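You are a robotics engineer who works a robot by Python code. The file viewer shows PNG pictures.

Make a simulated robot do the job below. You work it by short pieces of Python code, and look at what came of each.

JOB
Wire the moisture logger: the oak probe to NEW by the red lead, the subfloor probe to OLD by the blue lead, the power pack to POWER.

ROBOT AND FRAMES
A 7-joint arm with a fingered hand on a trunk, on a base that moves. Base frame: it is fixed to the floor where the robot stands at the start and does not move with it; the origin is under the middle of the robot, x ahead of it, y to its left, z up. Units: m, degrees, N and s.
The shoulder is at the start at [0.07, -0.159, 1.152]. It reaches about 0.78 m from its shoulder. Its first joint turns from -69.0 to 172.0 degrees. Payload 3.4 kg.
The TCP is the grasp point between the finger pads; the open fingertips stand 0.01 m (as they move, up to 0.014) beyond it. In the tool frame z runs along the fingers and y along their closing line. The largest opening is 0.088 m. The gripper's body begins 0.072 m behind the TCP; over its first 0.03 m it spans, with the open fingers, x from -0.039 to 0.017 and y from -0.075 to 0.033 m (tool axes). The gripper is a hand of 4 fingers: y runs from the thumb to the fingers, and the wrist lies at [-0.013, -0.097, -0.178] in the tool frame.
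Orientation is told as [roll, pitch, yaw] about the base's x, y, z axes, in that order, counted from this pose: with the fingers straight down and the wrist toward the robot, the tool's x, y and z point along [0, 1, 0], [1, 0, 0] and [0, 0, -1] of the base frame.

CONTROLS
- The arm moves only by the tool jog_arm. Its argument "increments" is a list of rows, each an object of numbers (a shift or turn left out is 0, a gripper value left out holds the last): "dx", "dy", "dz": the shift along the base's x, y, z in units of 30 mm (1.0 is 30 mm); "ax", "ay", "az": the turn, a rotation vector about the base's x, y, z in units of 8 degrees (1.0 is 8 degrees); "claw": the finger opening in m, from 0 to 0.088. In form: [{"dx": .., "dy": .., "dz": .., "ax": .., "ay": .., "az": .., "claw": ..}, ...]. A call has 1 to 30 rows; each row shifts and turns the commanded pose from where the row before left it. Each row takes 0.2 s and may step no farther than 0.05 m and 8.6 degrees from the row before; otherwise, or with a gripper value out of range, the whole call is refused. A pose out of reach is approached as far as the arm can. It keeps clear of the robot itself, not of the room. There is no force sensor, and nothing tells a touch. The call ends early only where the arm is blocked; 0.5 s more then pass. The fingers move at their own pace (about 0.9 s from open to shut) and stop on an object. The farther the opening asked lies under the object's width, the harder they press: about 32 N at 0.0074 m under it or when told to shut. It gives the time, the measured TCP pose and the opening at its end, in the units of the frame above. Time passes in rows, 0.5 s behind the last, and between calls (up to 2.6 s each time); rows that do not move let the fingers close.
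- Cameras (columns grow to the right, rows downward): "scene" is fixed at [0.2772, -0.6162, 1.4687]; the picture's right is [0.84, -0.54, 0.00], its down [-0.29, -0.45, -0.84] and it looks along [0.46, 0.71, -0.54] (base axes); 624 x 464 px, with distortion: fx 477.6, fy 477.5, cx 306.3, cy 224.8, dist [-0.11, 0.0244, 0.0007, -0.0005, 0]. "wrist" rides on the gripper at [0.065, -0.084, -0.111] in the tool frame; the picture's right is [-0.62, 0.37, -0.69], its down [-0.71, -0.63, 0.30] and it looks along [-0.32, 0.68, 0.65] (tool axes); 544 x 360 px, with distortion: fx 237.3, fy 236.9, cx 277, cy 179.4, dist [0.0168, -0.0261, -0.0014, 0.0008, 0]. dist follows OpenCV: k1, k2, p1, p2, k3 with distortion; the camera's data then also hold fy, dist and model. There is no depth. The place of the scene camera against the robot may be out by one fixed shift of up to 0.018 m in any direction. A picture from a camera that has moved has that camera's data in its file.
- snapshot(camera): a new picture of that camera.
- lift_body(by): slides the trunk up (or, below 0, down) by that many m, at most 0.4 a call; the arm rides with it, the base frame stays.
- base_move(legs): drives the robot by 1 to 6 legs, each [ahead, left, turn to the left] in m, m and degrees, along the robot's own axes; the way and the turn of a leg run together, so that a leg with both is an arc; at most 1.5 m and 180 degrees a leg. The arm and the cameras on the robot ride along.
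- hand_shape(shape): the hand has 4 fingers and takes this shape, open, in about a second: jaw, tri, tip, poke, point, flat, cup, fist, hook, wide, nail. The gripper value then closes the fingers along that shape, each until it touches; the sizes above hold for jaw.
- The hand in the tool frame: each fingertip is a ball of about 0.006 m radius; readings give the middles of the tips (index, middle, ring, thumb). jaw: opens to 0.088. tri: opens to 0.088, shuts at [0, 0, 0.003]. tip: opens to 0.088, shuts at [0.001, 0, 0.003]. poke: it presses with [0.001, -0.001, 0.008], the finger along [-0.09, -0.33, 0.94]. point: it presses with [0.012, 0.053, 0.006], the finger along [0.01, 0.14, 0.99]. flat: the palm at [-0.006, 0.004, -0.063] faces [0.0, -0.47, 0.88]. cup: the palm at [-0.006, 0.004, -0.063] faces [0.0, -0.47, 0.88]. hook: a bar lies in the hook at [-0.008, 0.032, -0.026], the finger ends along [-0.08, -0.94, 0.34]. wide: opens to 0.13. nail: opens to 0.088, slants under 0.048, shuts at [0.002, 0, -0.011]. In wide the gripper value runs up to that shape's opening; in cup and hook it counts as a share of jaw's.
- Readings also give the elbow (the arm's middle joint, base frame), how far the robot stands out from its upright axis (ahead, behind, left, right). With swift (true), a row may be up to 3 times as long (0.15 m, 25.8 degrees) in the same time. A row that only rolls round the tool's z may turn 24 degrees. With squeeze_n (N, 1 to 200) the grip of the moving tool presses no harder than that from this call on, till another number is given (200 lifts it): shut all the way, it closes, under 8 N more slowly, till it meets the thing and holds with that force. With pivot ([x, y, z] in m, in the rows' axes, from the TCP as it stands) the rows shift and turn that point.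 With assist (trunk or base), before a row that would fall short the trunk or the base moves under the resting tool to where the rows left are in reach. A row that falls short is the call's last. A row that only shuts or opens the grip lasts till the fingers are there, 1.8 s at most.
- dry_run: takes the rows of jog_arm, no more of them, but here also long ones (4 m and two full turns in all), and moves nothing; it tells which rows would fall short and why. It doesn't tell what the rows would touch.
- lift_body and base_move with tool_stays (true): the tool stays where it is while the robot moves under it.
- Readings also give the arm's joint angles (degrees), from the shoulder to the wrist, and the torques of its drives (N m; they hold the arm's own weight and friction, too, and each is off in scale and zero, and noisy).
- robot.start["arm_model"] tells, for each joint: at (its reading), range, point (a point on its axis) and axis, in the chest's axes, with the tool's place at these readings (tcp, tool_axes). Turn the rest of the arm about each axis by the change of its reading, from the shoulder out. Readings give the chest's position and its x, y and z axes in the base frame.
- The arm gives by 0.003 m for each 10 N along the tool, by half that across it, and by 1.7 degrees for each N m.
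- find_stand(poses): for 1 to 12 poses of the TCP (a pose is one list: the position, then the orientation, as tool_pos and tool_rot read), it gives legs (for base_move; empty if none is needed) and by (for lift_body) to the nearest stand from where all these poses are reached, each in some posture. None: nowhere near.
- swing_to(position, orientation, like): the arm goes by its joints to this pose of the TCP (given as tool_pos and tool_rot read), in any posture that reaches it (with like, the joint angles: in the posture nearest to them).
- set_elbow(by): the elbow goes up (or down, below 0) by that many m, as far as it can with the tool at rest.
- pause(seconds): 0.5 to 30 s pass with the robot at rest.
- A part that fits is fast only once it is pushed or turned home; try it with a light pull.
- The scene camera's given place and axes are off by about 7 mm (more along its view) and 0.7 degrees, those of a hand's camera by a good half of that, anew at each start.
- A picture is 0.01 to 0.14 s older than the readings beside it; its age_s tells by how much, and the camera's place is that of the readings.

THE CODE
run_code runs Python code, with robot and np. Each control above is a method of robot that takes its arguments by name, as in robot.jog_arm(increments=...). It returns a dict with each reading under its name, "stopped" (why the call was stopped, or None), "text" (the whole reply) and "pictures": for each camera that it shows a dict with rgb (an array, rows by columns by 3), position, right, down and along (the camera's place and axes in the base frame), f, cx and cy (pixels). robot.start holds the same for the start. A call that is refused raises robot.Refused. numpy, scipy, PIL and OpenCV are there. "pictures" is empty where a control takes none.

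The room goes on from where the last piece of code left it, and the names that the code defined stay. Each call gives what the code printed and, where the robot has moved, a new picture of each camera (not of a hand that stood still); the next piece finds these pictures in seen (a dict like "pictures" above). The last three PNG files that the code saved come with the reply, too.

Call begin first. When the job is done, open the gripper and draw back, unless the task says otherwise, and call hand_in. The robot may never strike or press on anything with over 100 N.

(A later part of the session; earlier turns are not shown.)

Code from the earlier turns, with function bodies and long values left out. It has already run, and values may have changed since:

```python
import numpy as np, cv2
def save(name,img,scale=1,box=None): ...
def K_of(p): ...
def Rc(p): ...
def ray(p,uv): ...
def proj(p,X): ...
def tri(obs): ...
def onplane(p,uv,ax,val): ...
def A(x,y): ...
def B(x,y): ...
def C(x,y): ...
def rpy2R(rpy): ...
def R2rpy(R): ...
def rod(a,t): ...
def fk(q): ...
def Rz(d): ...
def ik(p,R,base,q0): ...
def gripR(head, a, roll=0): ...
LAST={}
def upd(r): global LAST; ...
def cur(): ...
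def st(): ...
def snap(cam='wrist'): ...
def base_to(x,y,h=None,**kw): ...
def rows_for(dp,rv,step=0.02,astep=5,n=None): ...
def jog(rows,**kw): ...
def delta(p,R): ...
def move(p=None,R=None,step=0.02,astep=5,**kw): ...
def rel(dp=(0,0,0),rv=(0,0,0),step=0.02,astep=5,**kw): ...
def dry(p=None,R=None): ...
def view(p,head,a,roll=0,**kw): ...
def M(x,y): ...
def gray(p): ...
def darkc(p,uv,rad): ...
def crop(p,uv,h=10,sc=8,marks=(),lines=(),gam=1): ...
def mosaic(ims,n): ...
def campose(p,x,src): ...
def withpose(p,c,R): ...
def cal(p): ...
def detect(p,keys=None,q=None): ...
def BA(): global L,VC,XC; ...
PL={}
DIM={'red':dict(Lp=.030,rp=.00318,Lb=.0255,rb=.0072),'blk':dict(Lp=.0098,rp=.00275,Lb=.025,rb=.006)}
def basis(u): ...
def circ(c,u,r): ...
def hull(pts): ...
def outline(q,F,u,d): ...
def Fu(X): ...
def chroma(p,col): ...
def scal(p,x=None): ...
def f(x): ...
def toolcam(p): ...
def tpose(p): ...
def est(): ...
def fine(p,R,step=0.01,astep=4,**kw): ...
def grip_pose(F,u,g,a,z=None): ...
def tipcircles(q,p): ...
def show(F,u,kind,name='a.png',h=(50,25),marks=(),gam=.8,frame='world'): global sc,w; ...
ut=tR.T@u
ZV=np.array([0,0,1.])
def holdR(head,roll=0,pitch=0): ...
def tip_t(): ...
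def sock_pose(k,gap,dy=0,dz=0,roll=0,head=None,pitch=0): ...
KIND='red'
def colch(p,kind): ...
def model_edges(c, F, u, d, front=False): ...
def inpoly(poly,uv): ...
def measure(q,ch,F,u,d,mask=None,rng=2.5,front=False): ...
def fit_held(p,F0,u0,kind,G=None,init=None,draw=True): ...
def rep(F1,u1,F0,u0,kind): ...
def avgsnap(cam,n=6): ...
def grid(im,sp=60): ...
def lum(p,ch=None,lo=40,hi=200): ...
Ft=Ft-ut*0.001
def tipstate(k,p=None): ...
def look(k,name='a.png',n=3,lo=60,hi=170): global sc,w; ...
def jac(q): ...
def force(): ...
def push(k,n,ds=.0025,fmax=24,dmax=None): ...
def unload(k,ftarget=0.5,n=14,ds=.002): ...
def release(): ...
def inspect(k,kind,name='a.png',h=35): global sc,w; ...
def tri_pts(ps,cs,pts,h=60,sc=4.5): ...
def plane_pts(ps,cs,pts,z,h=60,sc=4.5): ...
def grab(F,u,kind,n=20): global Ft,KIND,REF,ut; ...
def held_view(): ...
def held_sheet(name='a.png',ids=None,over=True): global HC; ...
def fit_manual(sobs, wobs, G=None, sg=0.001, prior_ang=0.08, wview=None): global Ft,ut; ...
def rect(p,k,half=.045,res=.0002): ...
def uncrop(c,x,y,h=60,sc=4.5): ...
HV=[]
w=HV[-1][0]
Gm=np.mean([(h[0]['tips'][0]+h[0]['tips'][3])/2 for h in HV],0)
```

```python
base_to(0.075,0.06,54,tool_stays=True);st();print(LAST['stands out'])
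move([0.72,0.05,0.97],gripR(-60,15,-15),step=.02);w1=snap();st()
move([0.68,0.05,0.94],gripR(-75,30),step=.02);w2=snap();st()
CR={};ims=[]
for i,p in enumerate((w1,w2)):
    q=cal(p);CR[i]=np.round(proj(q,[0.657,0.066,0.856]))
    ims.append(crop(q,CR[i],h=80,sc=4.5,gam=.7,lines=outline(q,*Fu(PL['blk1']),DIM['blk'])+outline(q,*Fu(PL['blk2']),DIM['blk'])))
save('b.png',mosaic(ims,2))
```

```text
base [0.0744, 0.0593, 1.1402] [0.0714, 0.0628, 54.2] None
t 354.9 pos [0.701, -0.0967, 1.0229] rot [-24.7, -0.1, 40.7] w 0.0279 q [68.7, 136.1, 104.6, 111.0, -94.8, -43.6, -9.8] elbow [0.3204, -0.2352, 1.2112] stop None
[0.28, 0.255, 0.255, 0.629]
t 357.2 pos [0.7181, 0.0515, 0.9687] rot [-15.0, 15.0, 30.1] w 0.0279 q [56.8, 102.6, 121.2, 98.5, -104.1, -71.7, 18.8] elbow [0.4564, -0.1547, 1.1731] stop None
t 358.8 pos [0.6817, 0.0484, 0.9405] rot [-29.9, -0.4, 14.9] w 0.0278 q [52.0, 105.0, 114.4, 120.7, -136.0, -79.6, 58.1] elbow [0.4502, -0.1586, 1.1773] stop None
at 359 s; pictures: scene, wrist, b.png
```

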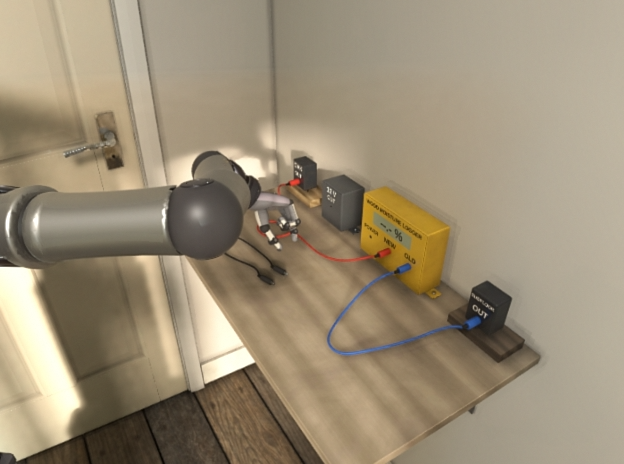

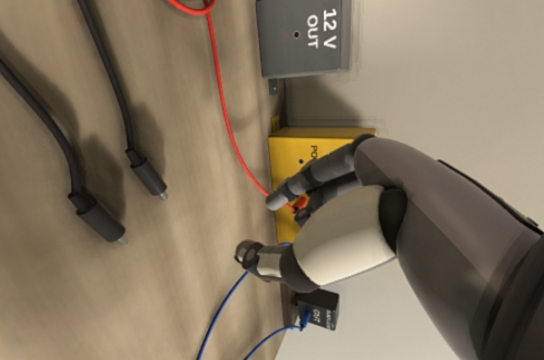

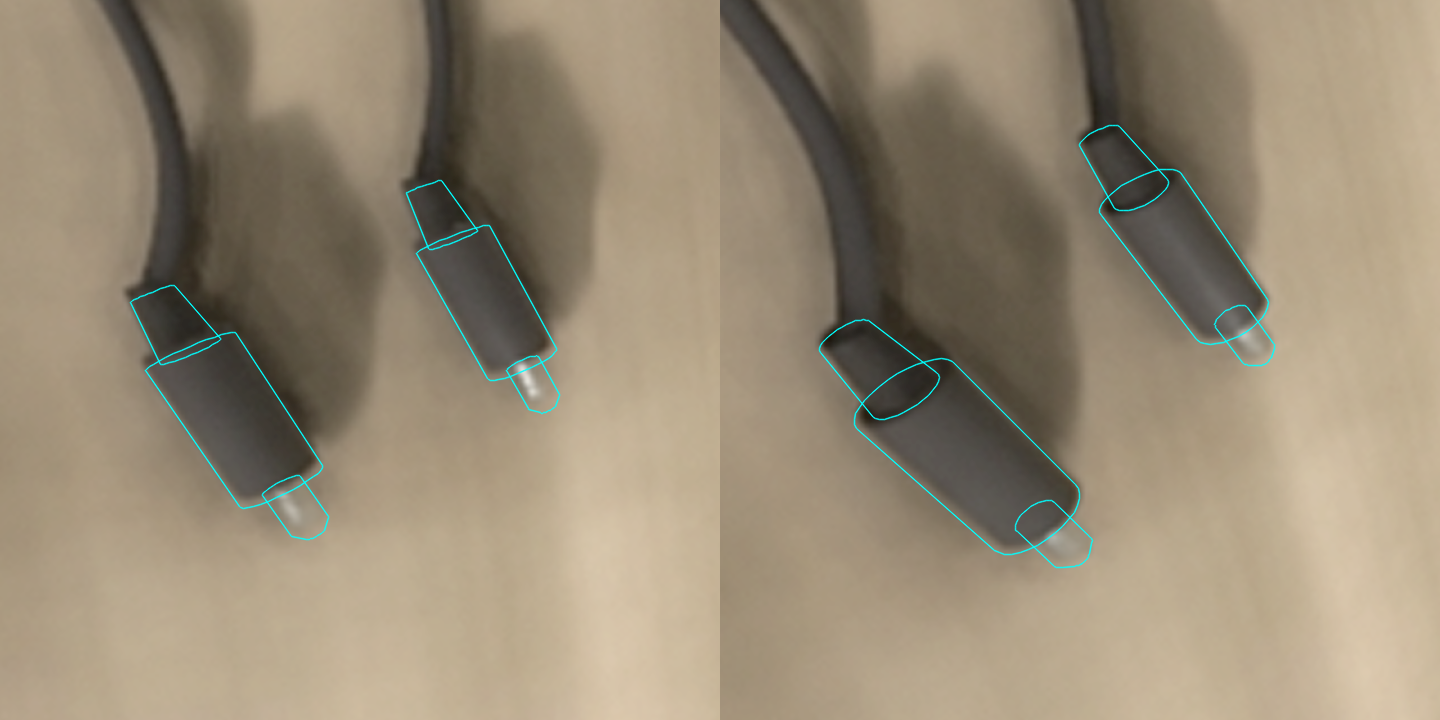

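```python
F,u=Fu(PL['blk1']);u[2]=0;u/=np.linalg.norm(u);F=F-u*0.0006;F[2]=0.8562
gp,gR=grip_pose(F,u,0.015,40,0.8562);print(gp,R2rpy(gR))
jog([{'claw':0.024}])
move(gp+[0,0,0.045],gR);st()
fine(gp+[0,0,0.018],gR);fine(gp+[0,0,0.006],gR,step=.005);fine(gp,gR,step=.003);st()
show(F,u,'blk',gam=.6);print(tpose(w)[0],gp)
```

```text
[0.6764 0.0771 0.8583] [-40.       0.      17.0906]
t 360.7 pos [0.6762, 0.0769, 0.9045] rot [-40.0, 0.5, 16.9] w 0.0229 q [49.0, 91.8, 112.9, 117.5, -147.2, -91.3, 57.5] elbow [0.4806, -0.1213, 1.1385] stop None
t 363.5 pos [0.6759, 0.0762, 0.8605] rot [-39.6, 0.2, 16.9] w 0.0231 q [46.5, 88.7, 108.1, 114.2, -151.4, -87.6, 62.8] elbow [0.4876, -0.1138, 1.1223] stop None
[0.676  0.0767 0.8594] [0.6764 0.0771 0.8583]
at 364 s; pictures: scene, wrist, a.png
```

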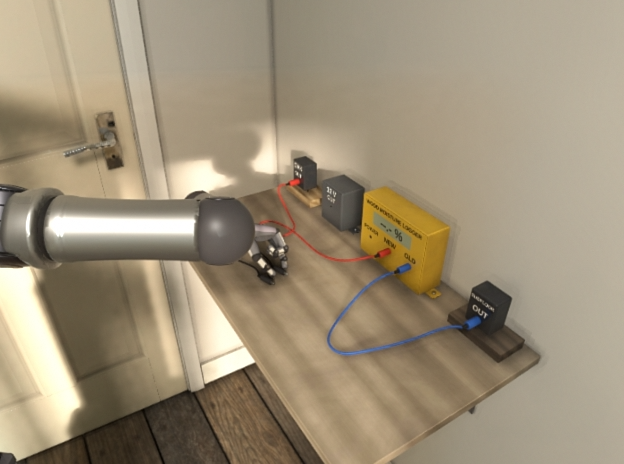

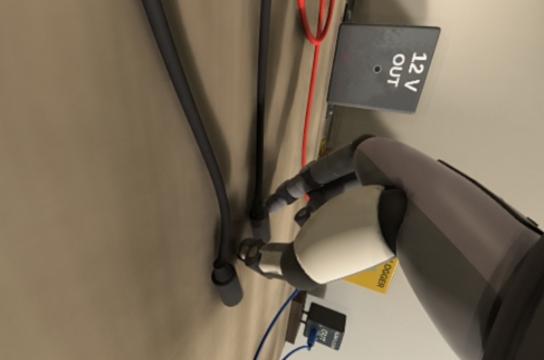

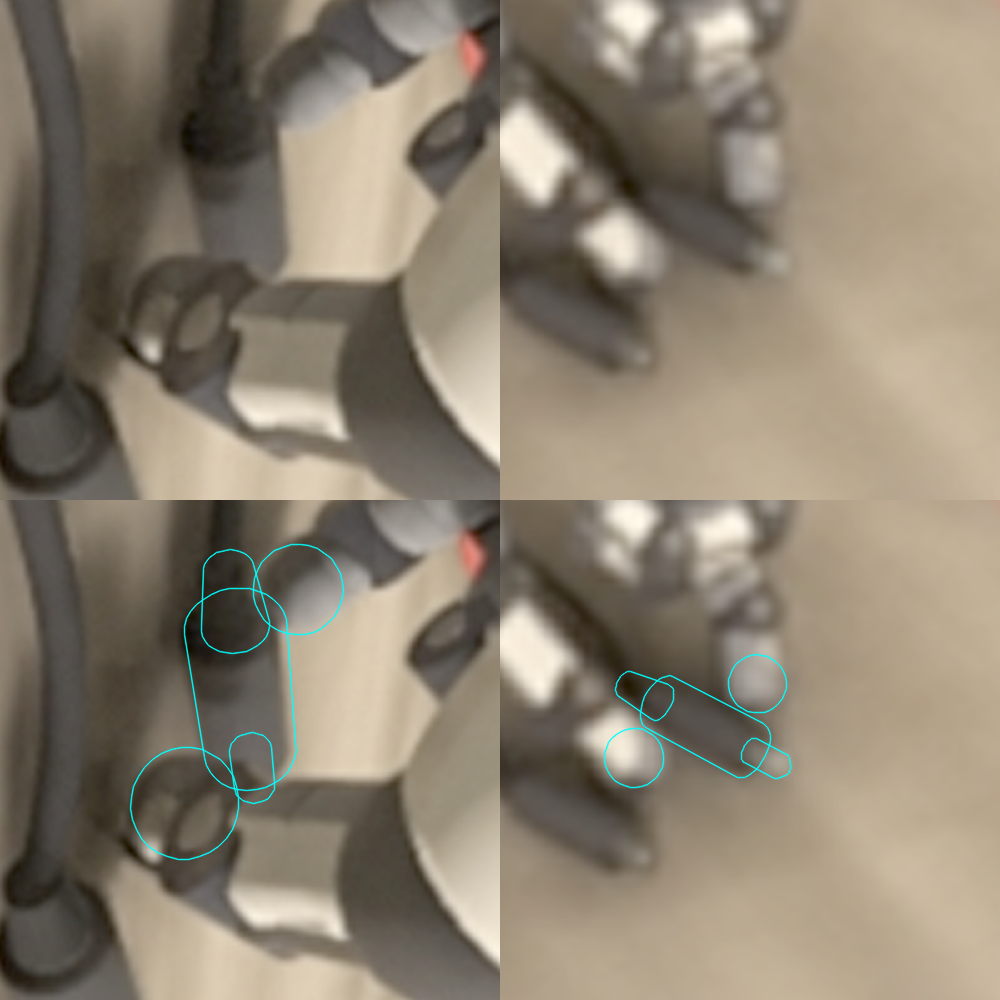

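```python
TQ0=np.array(LAST['joint torques']);rel([0,0,-.0012]);print(force(),LAST['tool_pos'],LAST['fingertips'])
F[2]=0.8557
grab(F,u,'blk')
rel([0,0,0.05],step=0.008);st()
show(Ft,ut,'blk','b.png',frame='tool',gam=.6,h=(40,18))
```

```text
[-0.5 -0.6 -0.7] [0.6741, 0.0773, 0.8589] [[-0.0004, 0.0174, 0.0028], [-0.0065, -0.0033, -0.0402], [-0.0207, -0.0064, -0.0471], [-0.0008, -0.017, 0.0016]]
t 366.0 pos [0.6756, 0.0772, 0.8603] rot [-39.7, 0.1, 16.9] w 0.0105 q [46.6, 88.5, 108.1, 114.1, -151.5, -87.7, 62.8] elbow [0.4858, -0.1122, 1.1204] stop None
[[0.0023, 0.0088, 0.0018], [-0.0068, -0.0023, -0.05], [-0.0211, -0.004, -0.055], [-0.0022, -0.0083, 0.0011]]
[-0.0105 -0.0007  0.0141] [-0.7691  0.0037  0.6391]
t 367.9 pos [0.6762, 0.0777, 0.9073] rot [-39.7, 0.2, 17.0] w 0.0091 q [51.8, 92.2, 110.7, 118.0, -146.8, -91.3, 57.4] elbow [0.4818, -0.1212, 1.1384] stop None
at 368 s; pictures: scene, wrist, a.png, b.png
```

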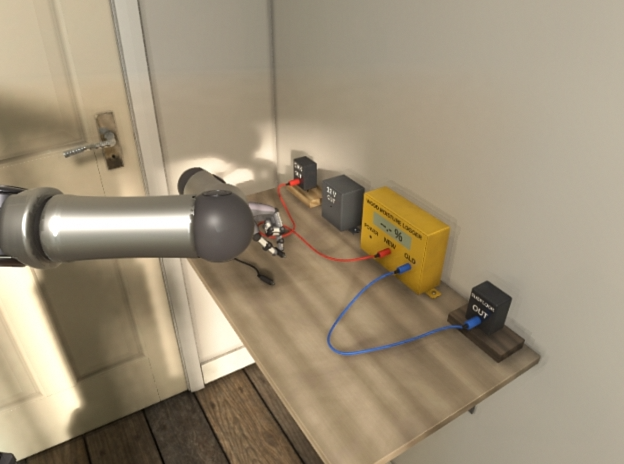

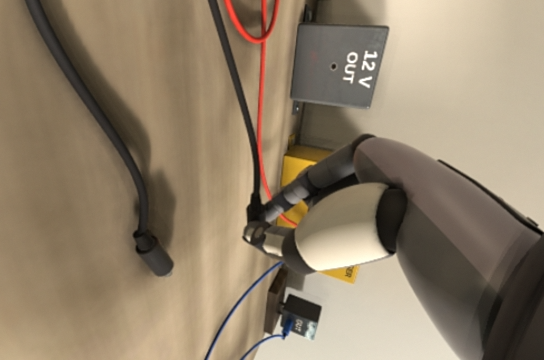

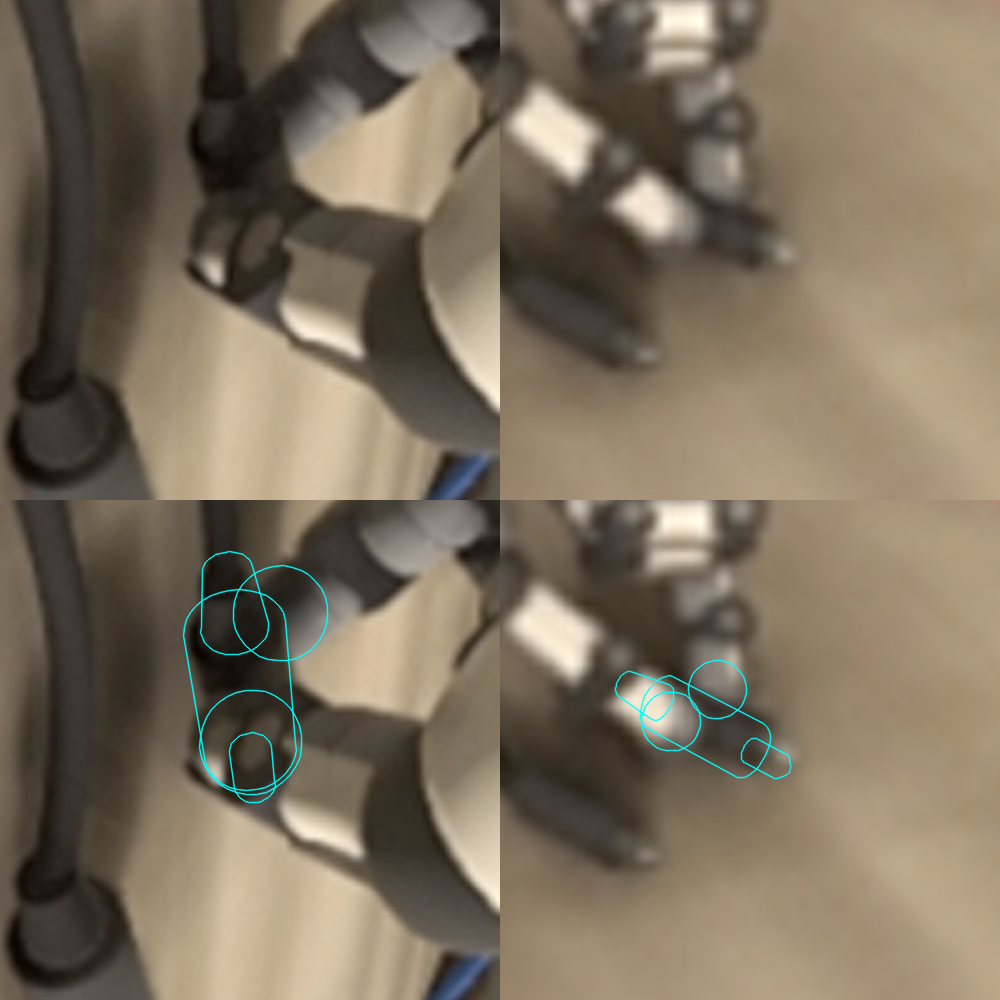

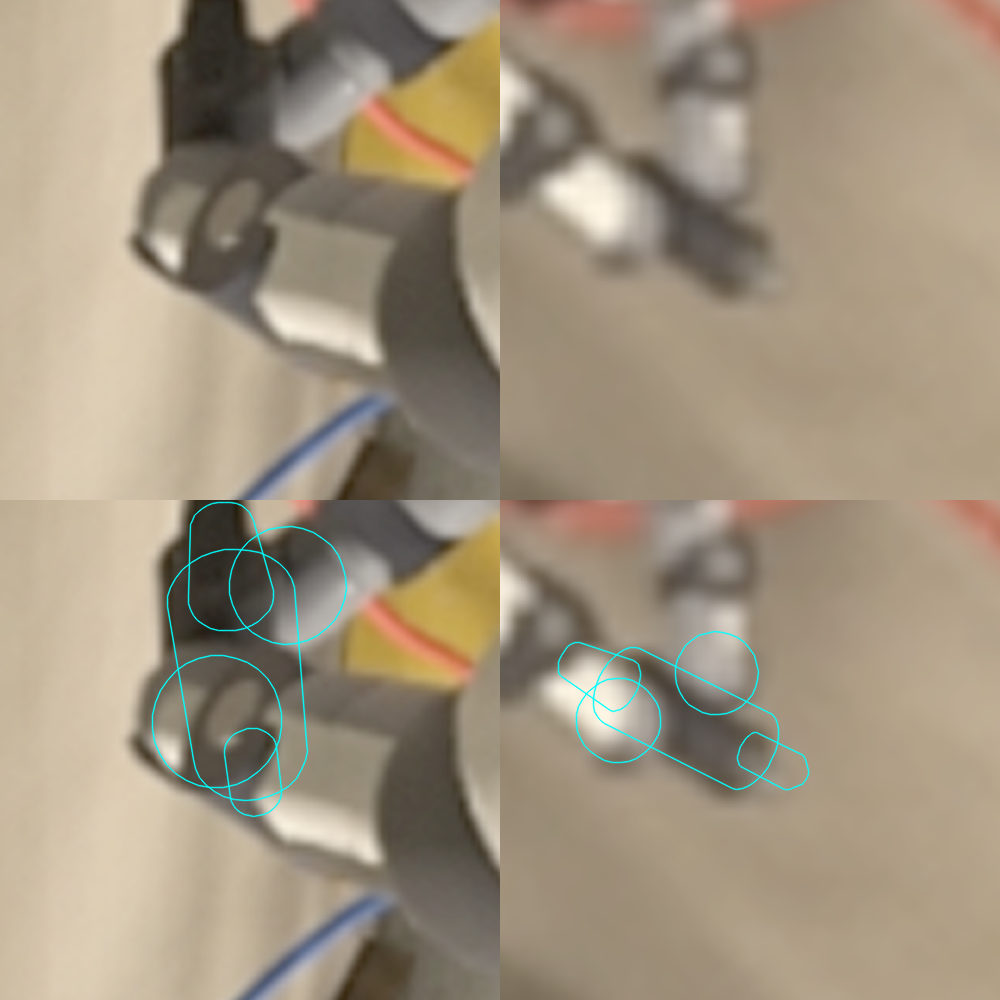

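```python
print(LAST['fingertips'])
HV=[];held_view()
move([0.69,0.08,0.91],holdR(-45,-15),step=.012,astep=4);held_view();st()
move([0.70,0.08,0.91],holdR(-20,-40),step=.012,astep=4);held_view();st();print(LAST['fingertips'])
def held_sheet(name='a.png',ids=None,h=12):
    global HC,HH
    ids=ids or range(len(HV));ims=[];ims2=[];HC={};HH=h
    for i in ids:
        w,sc=HV[i];tp,tR=tpose(w);qs=scal(sc);Fw,uw=tp+tR@Ft,tR@ut;c=proj(qs,Fw-uw*.006);HC[i]=c
        ims.append(crop(qs,c,h=h,sc=200/h,gam=.7));ims2.append(crop(qs,c,h=h,sc=200/h,gam=.7,lines=outline(qs,Fw,uw,DIM[KIND])))
    w=HV[list(ids)[-1]][0];q=toolcam(w)
    ims.append(crop(q,(260,218),h=25,sc=8,gam=.5));ims2.append(crop(q,(260,218),h=25,sc=8,gam=.5,lines=outline(q,Ft,ut,DIM[KIND])))
    save(name,mosaic(ims+ims2,len(ims)))
held_sheet()
save('b.png',mosaic([grid(crop(h[0],(260,218),h=25,sc=10,gam=.45)) for h in HV],3))
```

```text
[[0.0011, 0.0095, 0.0034], [-0.0068, -0.0023, -0.05], [-0.0211, -0.004, -0.055], [0.0018, -0.0093, 0.0014]]
t 370.4 pos [0.6893, 0.0786, 0.909] rot [-39.6, 14.9, 44.8] w 0.0089 q [53.9, 98.9, 109.1, 116.3, -136.6, -69.8, 24.8] elbow [0.4645, -0.1432, 1.1635] stop None
t 372.8 pos [0.7002, 0.0804, 0.9103] rot [-40.1, 40.0, 69.9] w 0.0002 q [56.1, 92.3, 111.7, 107.4, -124.5, -75.9, -18.2] elbow [0.4827, -0.1215, 1.1459] stop None
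[[0.0036, -0.0082, -0.0032], [-0.0065, -0.0021, -0.0443], [-0.0209, -0.0059, -0.0509], [-0.0052, 0.0058, -0.0023]]
at 373 s; pictures: scene, wrist, a.png, b.png
```

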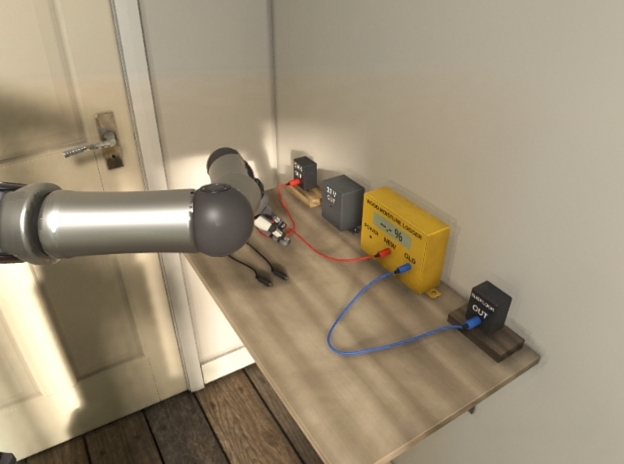

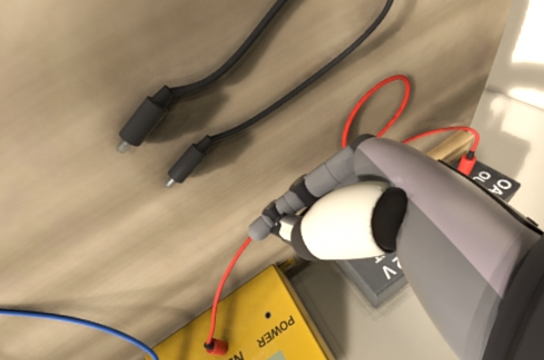

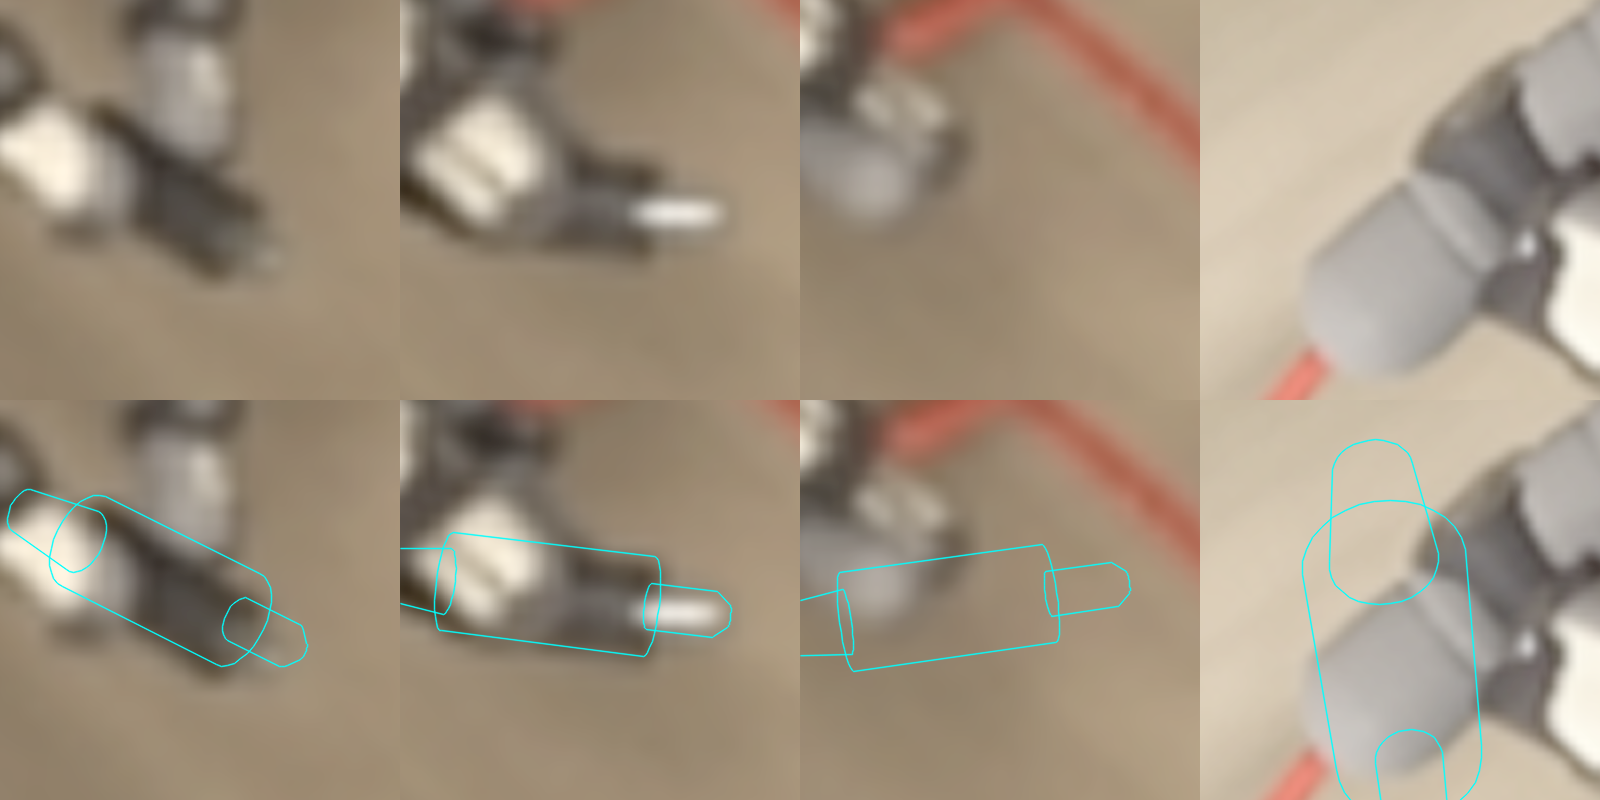

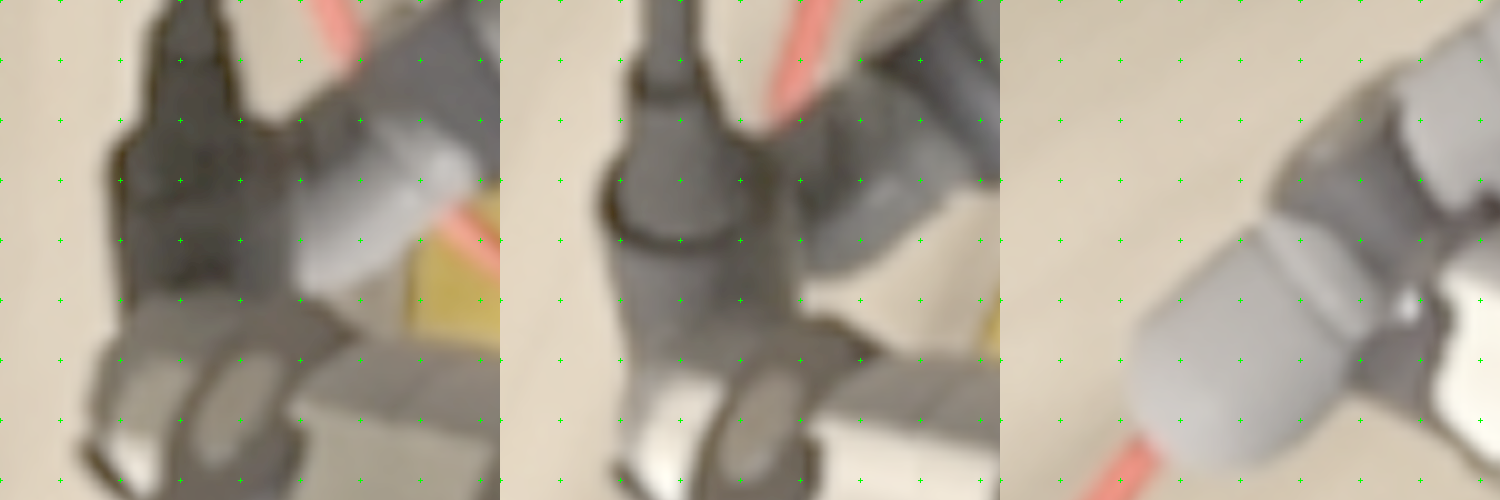

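```python
jog([{'claw':0.03},{},{}])
move([0.72,0.04,0.96],gripR(-60,15,-15),step=.02);w1=snap();st()
jog([{'claw':0.024},{}])
move([0.68,0.04,0.93],gripR(-80,30),step=.02);w2=snap();st()
CR={};ims=[]
for i,p in enumerate((w1,w2)):
    q=cal(p);CR[i]=np.round(proj(q,[0.657,0.060,0.856]))
    ims.append(crop(q,CR[i],h=80,sc=4.5,gam=.7))
save('b.png',mosaic(ims,2))
```

```text
t 377.3 pos [0.7194, 0.0399, 0.9607] rot [-15.0, 15.5, 29.9] w 0.0325 q [66.3, 102.7, 112.0, 98.1, -105.3, -72.2, 17.4] elbow [0.452, -0.1616, 1.1607] stop None
t 380.4 pos [0.6805, 0.0419, 0.9312] rot [-29.9, -0.6, 10.1] w 0.0209 q [56.7, 103.4, 109.8, 119.8, -136.8, -83.5, 61.0] elbow [0.4494, -0.156, 1.1674] stop None
at 380 s; pictures: scene, wrist, b.png
```

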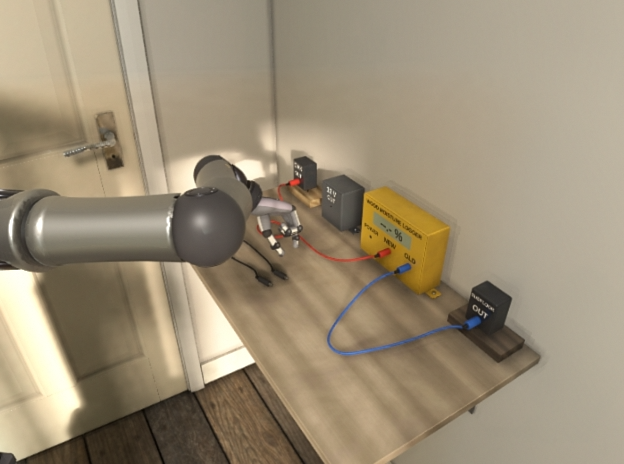

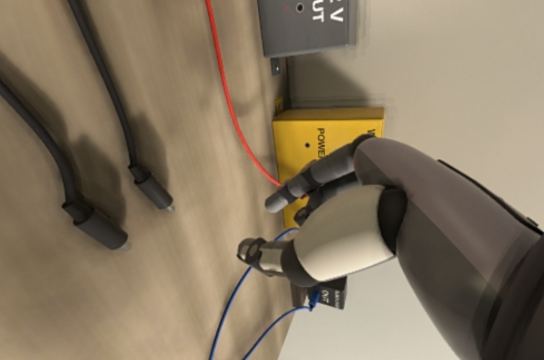

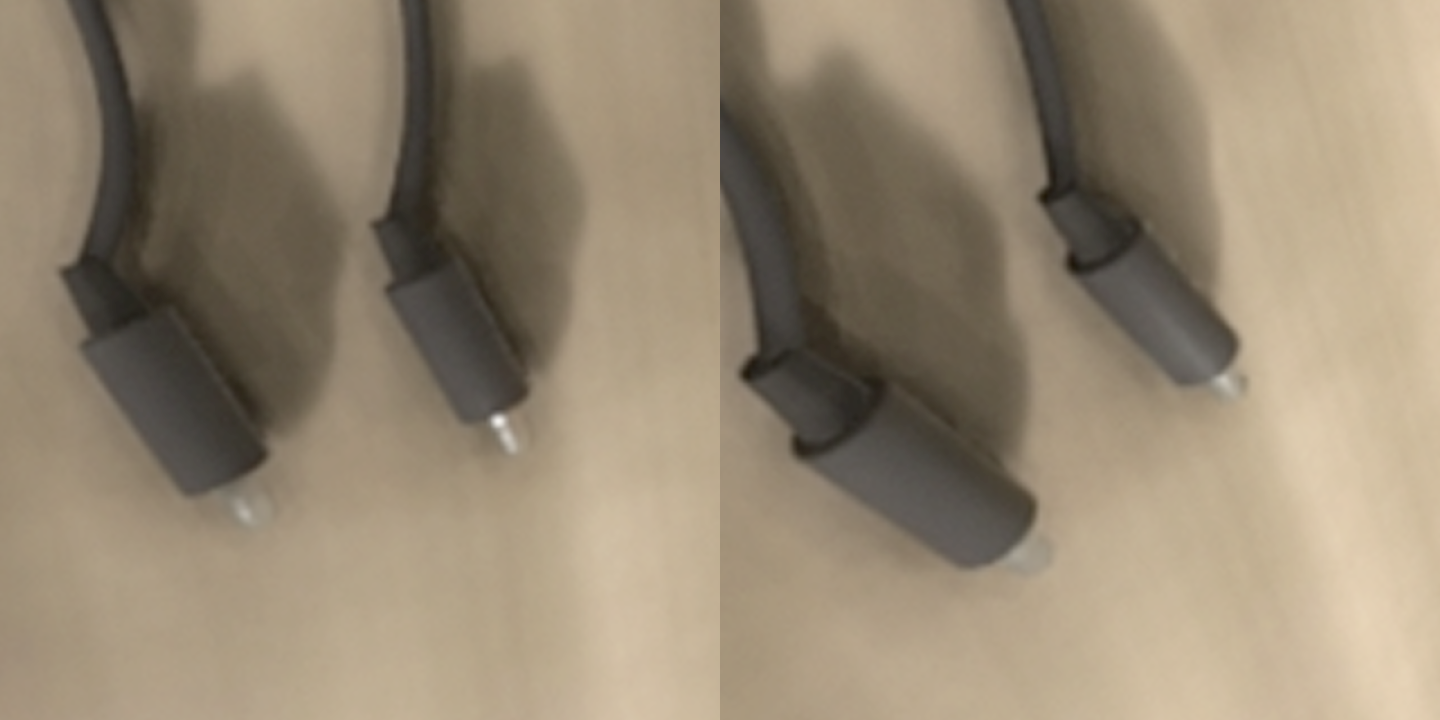

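```python
X=plane_pts((w1,w2),CR,[[(521,454),(1240,394)],[(495,407),(1207,361)],[(425,273),(1104,245)],[(390,220),(1058,193)]],0.8558,80,4.5)
X2=plane_pts((w1,w2),CR,[[(261,527),(1045,567)],[(227,473),(997,535)],[(129,327),(838,418)]],0.8558,80,4.5)
u=X[0]-X[3];u[2]=0;u/=np.linalg.norm(u);F=X[1].copy();print(F,u)
gp,gR=grip_pose(F,u,0.014,38,0.8562);print(gp,R2rpy(gR))
move(gp+[0,0,0.04],gR);st()
fine(gp+[0,0,0.015],gR);fine(gp+[0,0,0.004],gR,step=.003);st()
TQ0=np.array(LAST['joint torques'])
for i in range(9):
    rel([0,0,-.001]);f=force();print(est()[0],f,LAST['fingertips'][0],LAST['fingertips'][3])
    if f[2]<-2.5: break
show(F,u,'blk',gam=.6,h=(40,18))
```

```text
[0.6774 0.0385 0.6779 0.0392]
[0.6747 0.0477 0.6748 0.0478]
[0.6681 0.0723 0.6672 0.0725]
[0.6647 0.0815 0.6643 0.082 ]
[0.6406 0.0368 0.6408 0.0371]
[0.638  0.0462 0.6377 0.0457]
[0.6308 0.07   0.6299 0.0706]
[0.6747 0.0478 0.8558] [ 0.2925 -0.9563  0.    ]
[0.6709 0.0626 0.8584] [-38.      -0.      17.0068]
t 381.5 pos [0.6692, 0.0616, 0.8975] rot [-38.1, 0.3, 16.8] w 0.0209 q [53.3, 96.2, 106.7, 120.5, -146.3, -87.8, 60.0] elbow [0.4701, -0.1359, 1.1426] stop None
t 383.9 pos [0.6713, 0.0605, 0.8608] rot [-37.7, -0.1, 17.3] w 0.0209 q [51.2, 93.9, 102.4, 117.7, -150.4, -83.9, 64.4] elbow [0.4763, -0.1264, 1.1375] stop None
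[0.6711 0.0619 0.8606] [ 0.1 -0.2  0.1] [0.0001, 0.0176, 0.0043] [-0.0002, -0.0191, 0.0029]
[0.6714 0.0613 0.8595] [ 0.2 -0.3 -0.5] [0.0001, 0.0176, 0.0043] [-0.0002, -0.0191, 0.0029]
[0.6715 0.0617 0.859 ] [-0.2  0.8 -2.7] [-0.0001, 0.0183, 0.0026] [-0.0008, -0.0185, 0.0017]
at 386 s; pictures: scene, wrist, a.png
```

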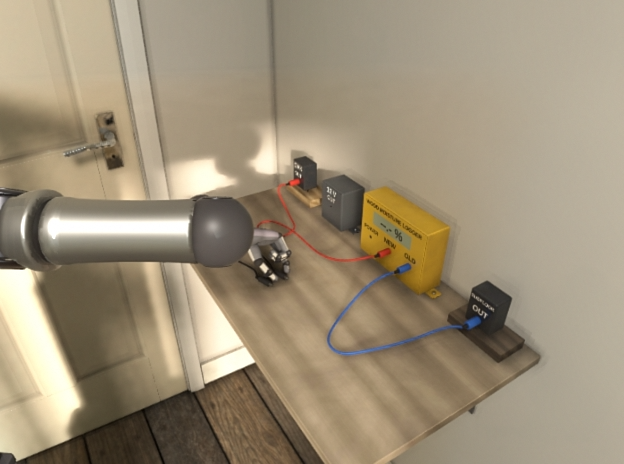

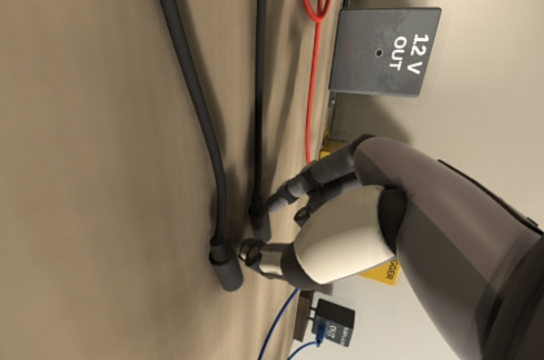

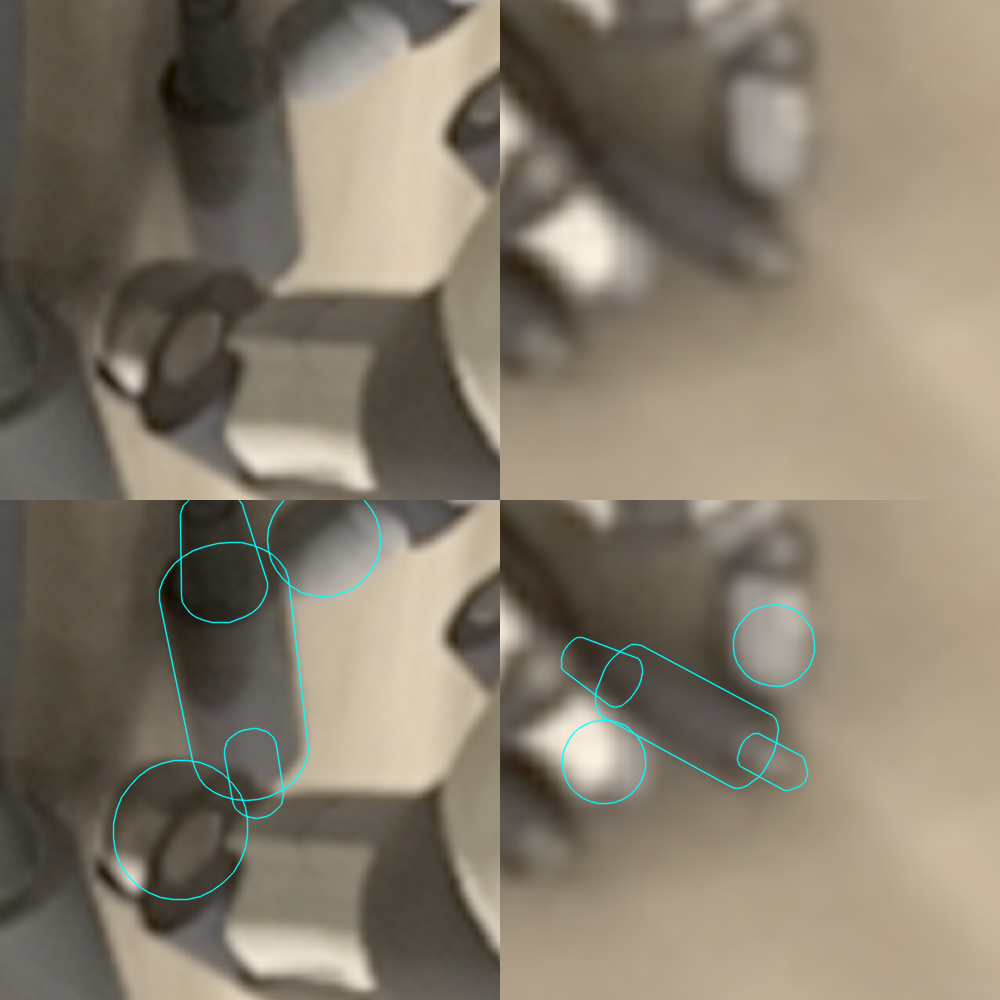

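```python
F=F-u*0.0012;F[2]=0.8562
rel([0,0,.0015]);rel(-u*0.002);rel([0,0,-.0012]);print(force())
grab(F,u,'blk',n=11)
rel([0,0,0.012],step=0.004);st();print(LAST['fingertips'])
upd(robot.pause(seconds=2));st();print(LAST['fingertips'])
show(Ft,ut,'blk','b.png',frame='tool',gam=.6,h=(40,18))
```

```text
[ 0.   0.8 -3.5]
t 389.9 pos [0.6702, 0.0642, 0.8588] rot [-37.8, -0.4, 17.2] w 0.0036 q [51.4, 93.1, 102.2, 117.5, -150.9, -84.5, 64.8] elbow [0.4766, -0.1259, 1.133] stop None
[[0.0009, 0.0089, 0.0035], [-0.0072, -0.0017, -0.047], [-0.021, -0.0048, -0.0537], [0.0001, -0.0099, 0.0021]]
[-0.011  -0.0013  0.0118] [-0.7904 -0.0049  0.6126]
t 391.1 pos [0.671, 0.0633, 0.8711] rot [-37.8, -0.4, 17.2] w 0.0035 q [52.6, 94.1, 102.8, 118.4, -149.7, -85.1, 63.4] elbow [0.4757, -0.1281, 1.1367] stop None
[[0.0009, 0.0089, 0.0035], [-0.0071, -0.002, -0.0487], [-0.0217, -0.0033, -0.0536], [0.0032, -0.0112, 0.003]]
t 393.1 pos [0.6708, 0.0632, 0.8712] rot [-37.8, -0.4, 17.2] w 0.0028 q [52.6, 94.1, 102.8, 118.4, -149.8, -85.1, 63.4] elbow [0.4756, -0.1294, 1.1357] stop None
[[0.0007, 0.0089, 0.0048], [-0.0065, -0.0026, -0.0482], [-0.0213, -0.0046, -0.0542], [0.0012, -0.0108, 0.0034]]
at 393 s; pictures: scene, wrist, a.png, b.png
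```

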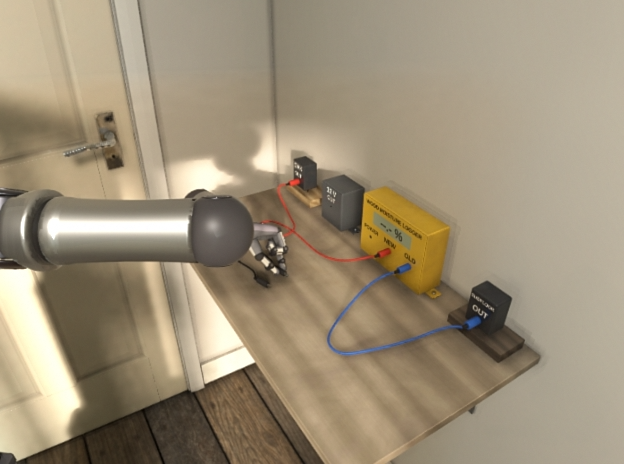

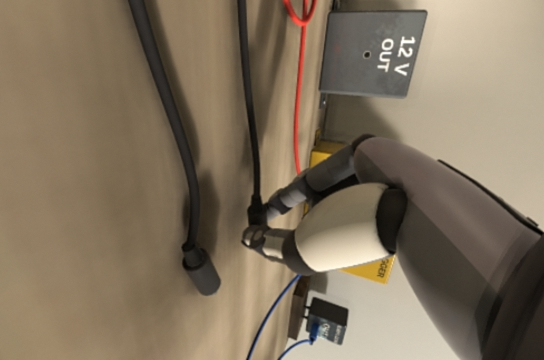

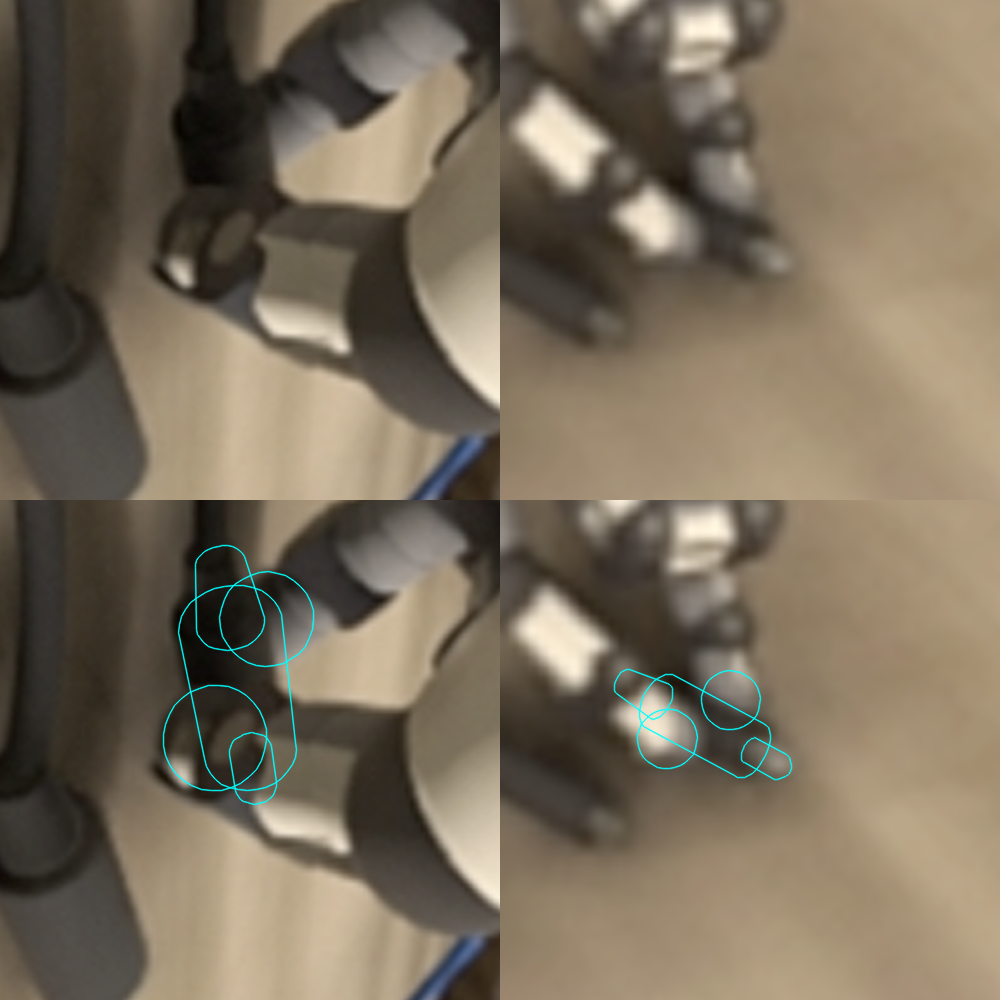

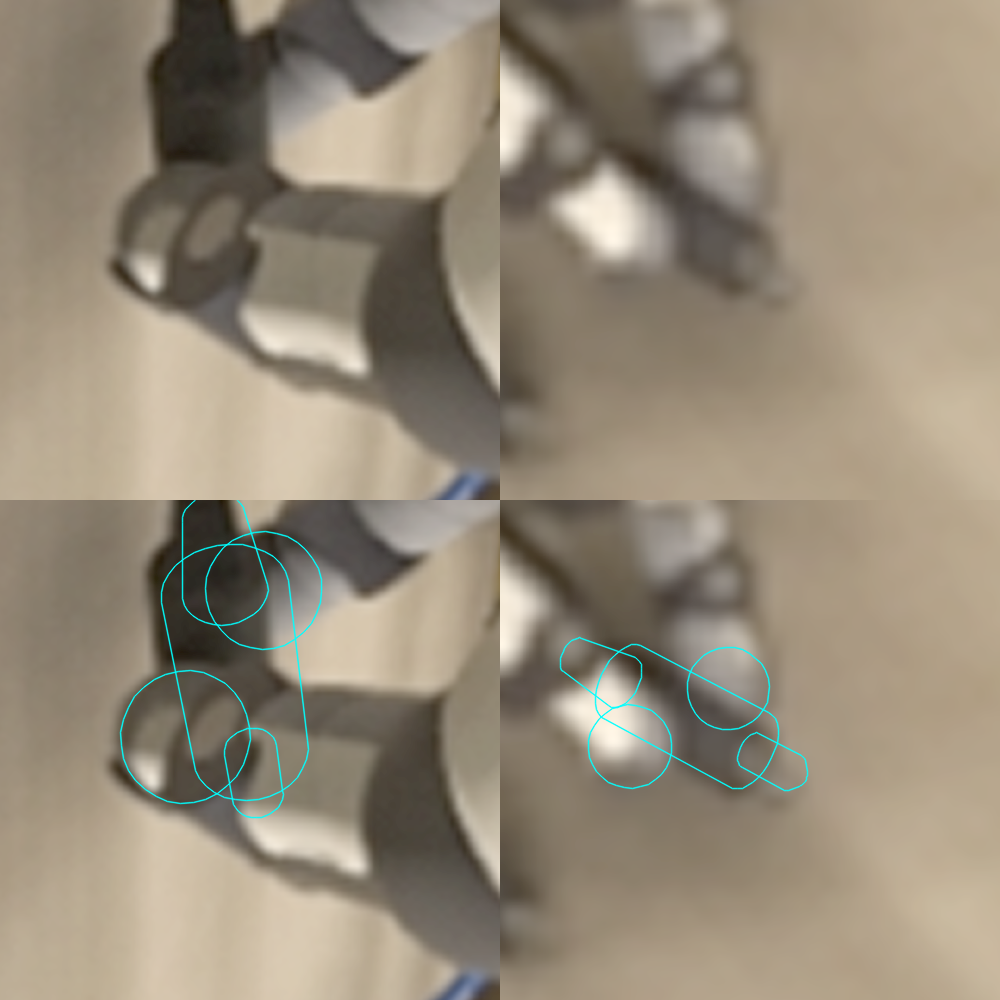

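```python
HV=[];held_view()
move([0.685,0.085,0.88],holdR(-50),step=.008,astep=3);held_view();st();print(LAST['fingertips'])
move([0.70,0.115,0.885],holdR(-25),step=.008,astep=3);held_view();st();print(LAST['fingertips'])
held_sheet()
save('b.png',mosaic([grid(crop(h[0],(260,218),h=25,sc=10,gam=.45)) for h in HV],3))
```

```text
t 395.3 pos [0.6853, 0.0851, 0.8793] rot [-37.8, 0.0, 40.4] w 0.0029 q [53.4, 100.2, 99.7, 120.8, -155.8, -63.9, 50.8] elbow [0.4615, -0.1507, 1.1586] stop None
[[0.0007, 0.0089, 0.0048], [-0.0065, -0.0026, -0.0482], [-0.0213, -0.0046, -0.0542], [0.0, -0.0104, 0.0034]]
t 397.6 pos [0.7005, 0.1137, 0.8855] rot [-37.6, 0.1, 65.0] w 0.0023 q [53.4, 104.6, 99.3, 117.5, -154.7, -37.5, 32.5] elbow [0.4501, -0.1618, 1.1697] stop None
[[0.0004, 0.0094, 0.0037], [-0.0065, -0.0026, -0.0482], [-0.0213, -0.0046, -0.0542], [0.0011, -0.0108, 0.0034]]
at 398 s; pictures: scene, wrist, a.png, b.png
```

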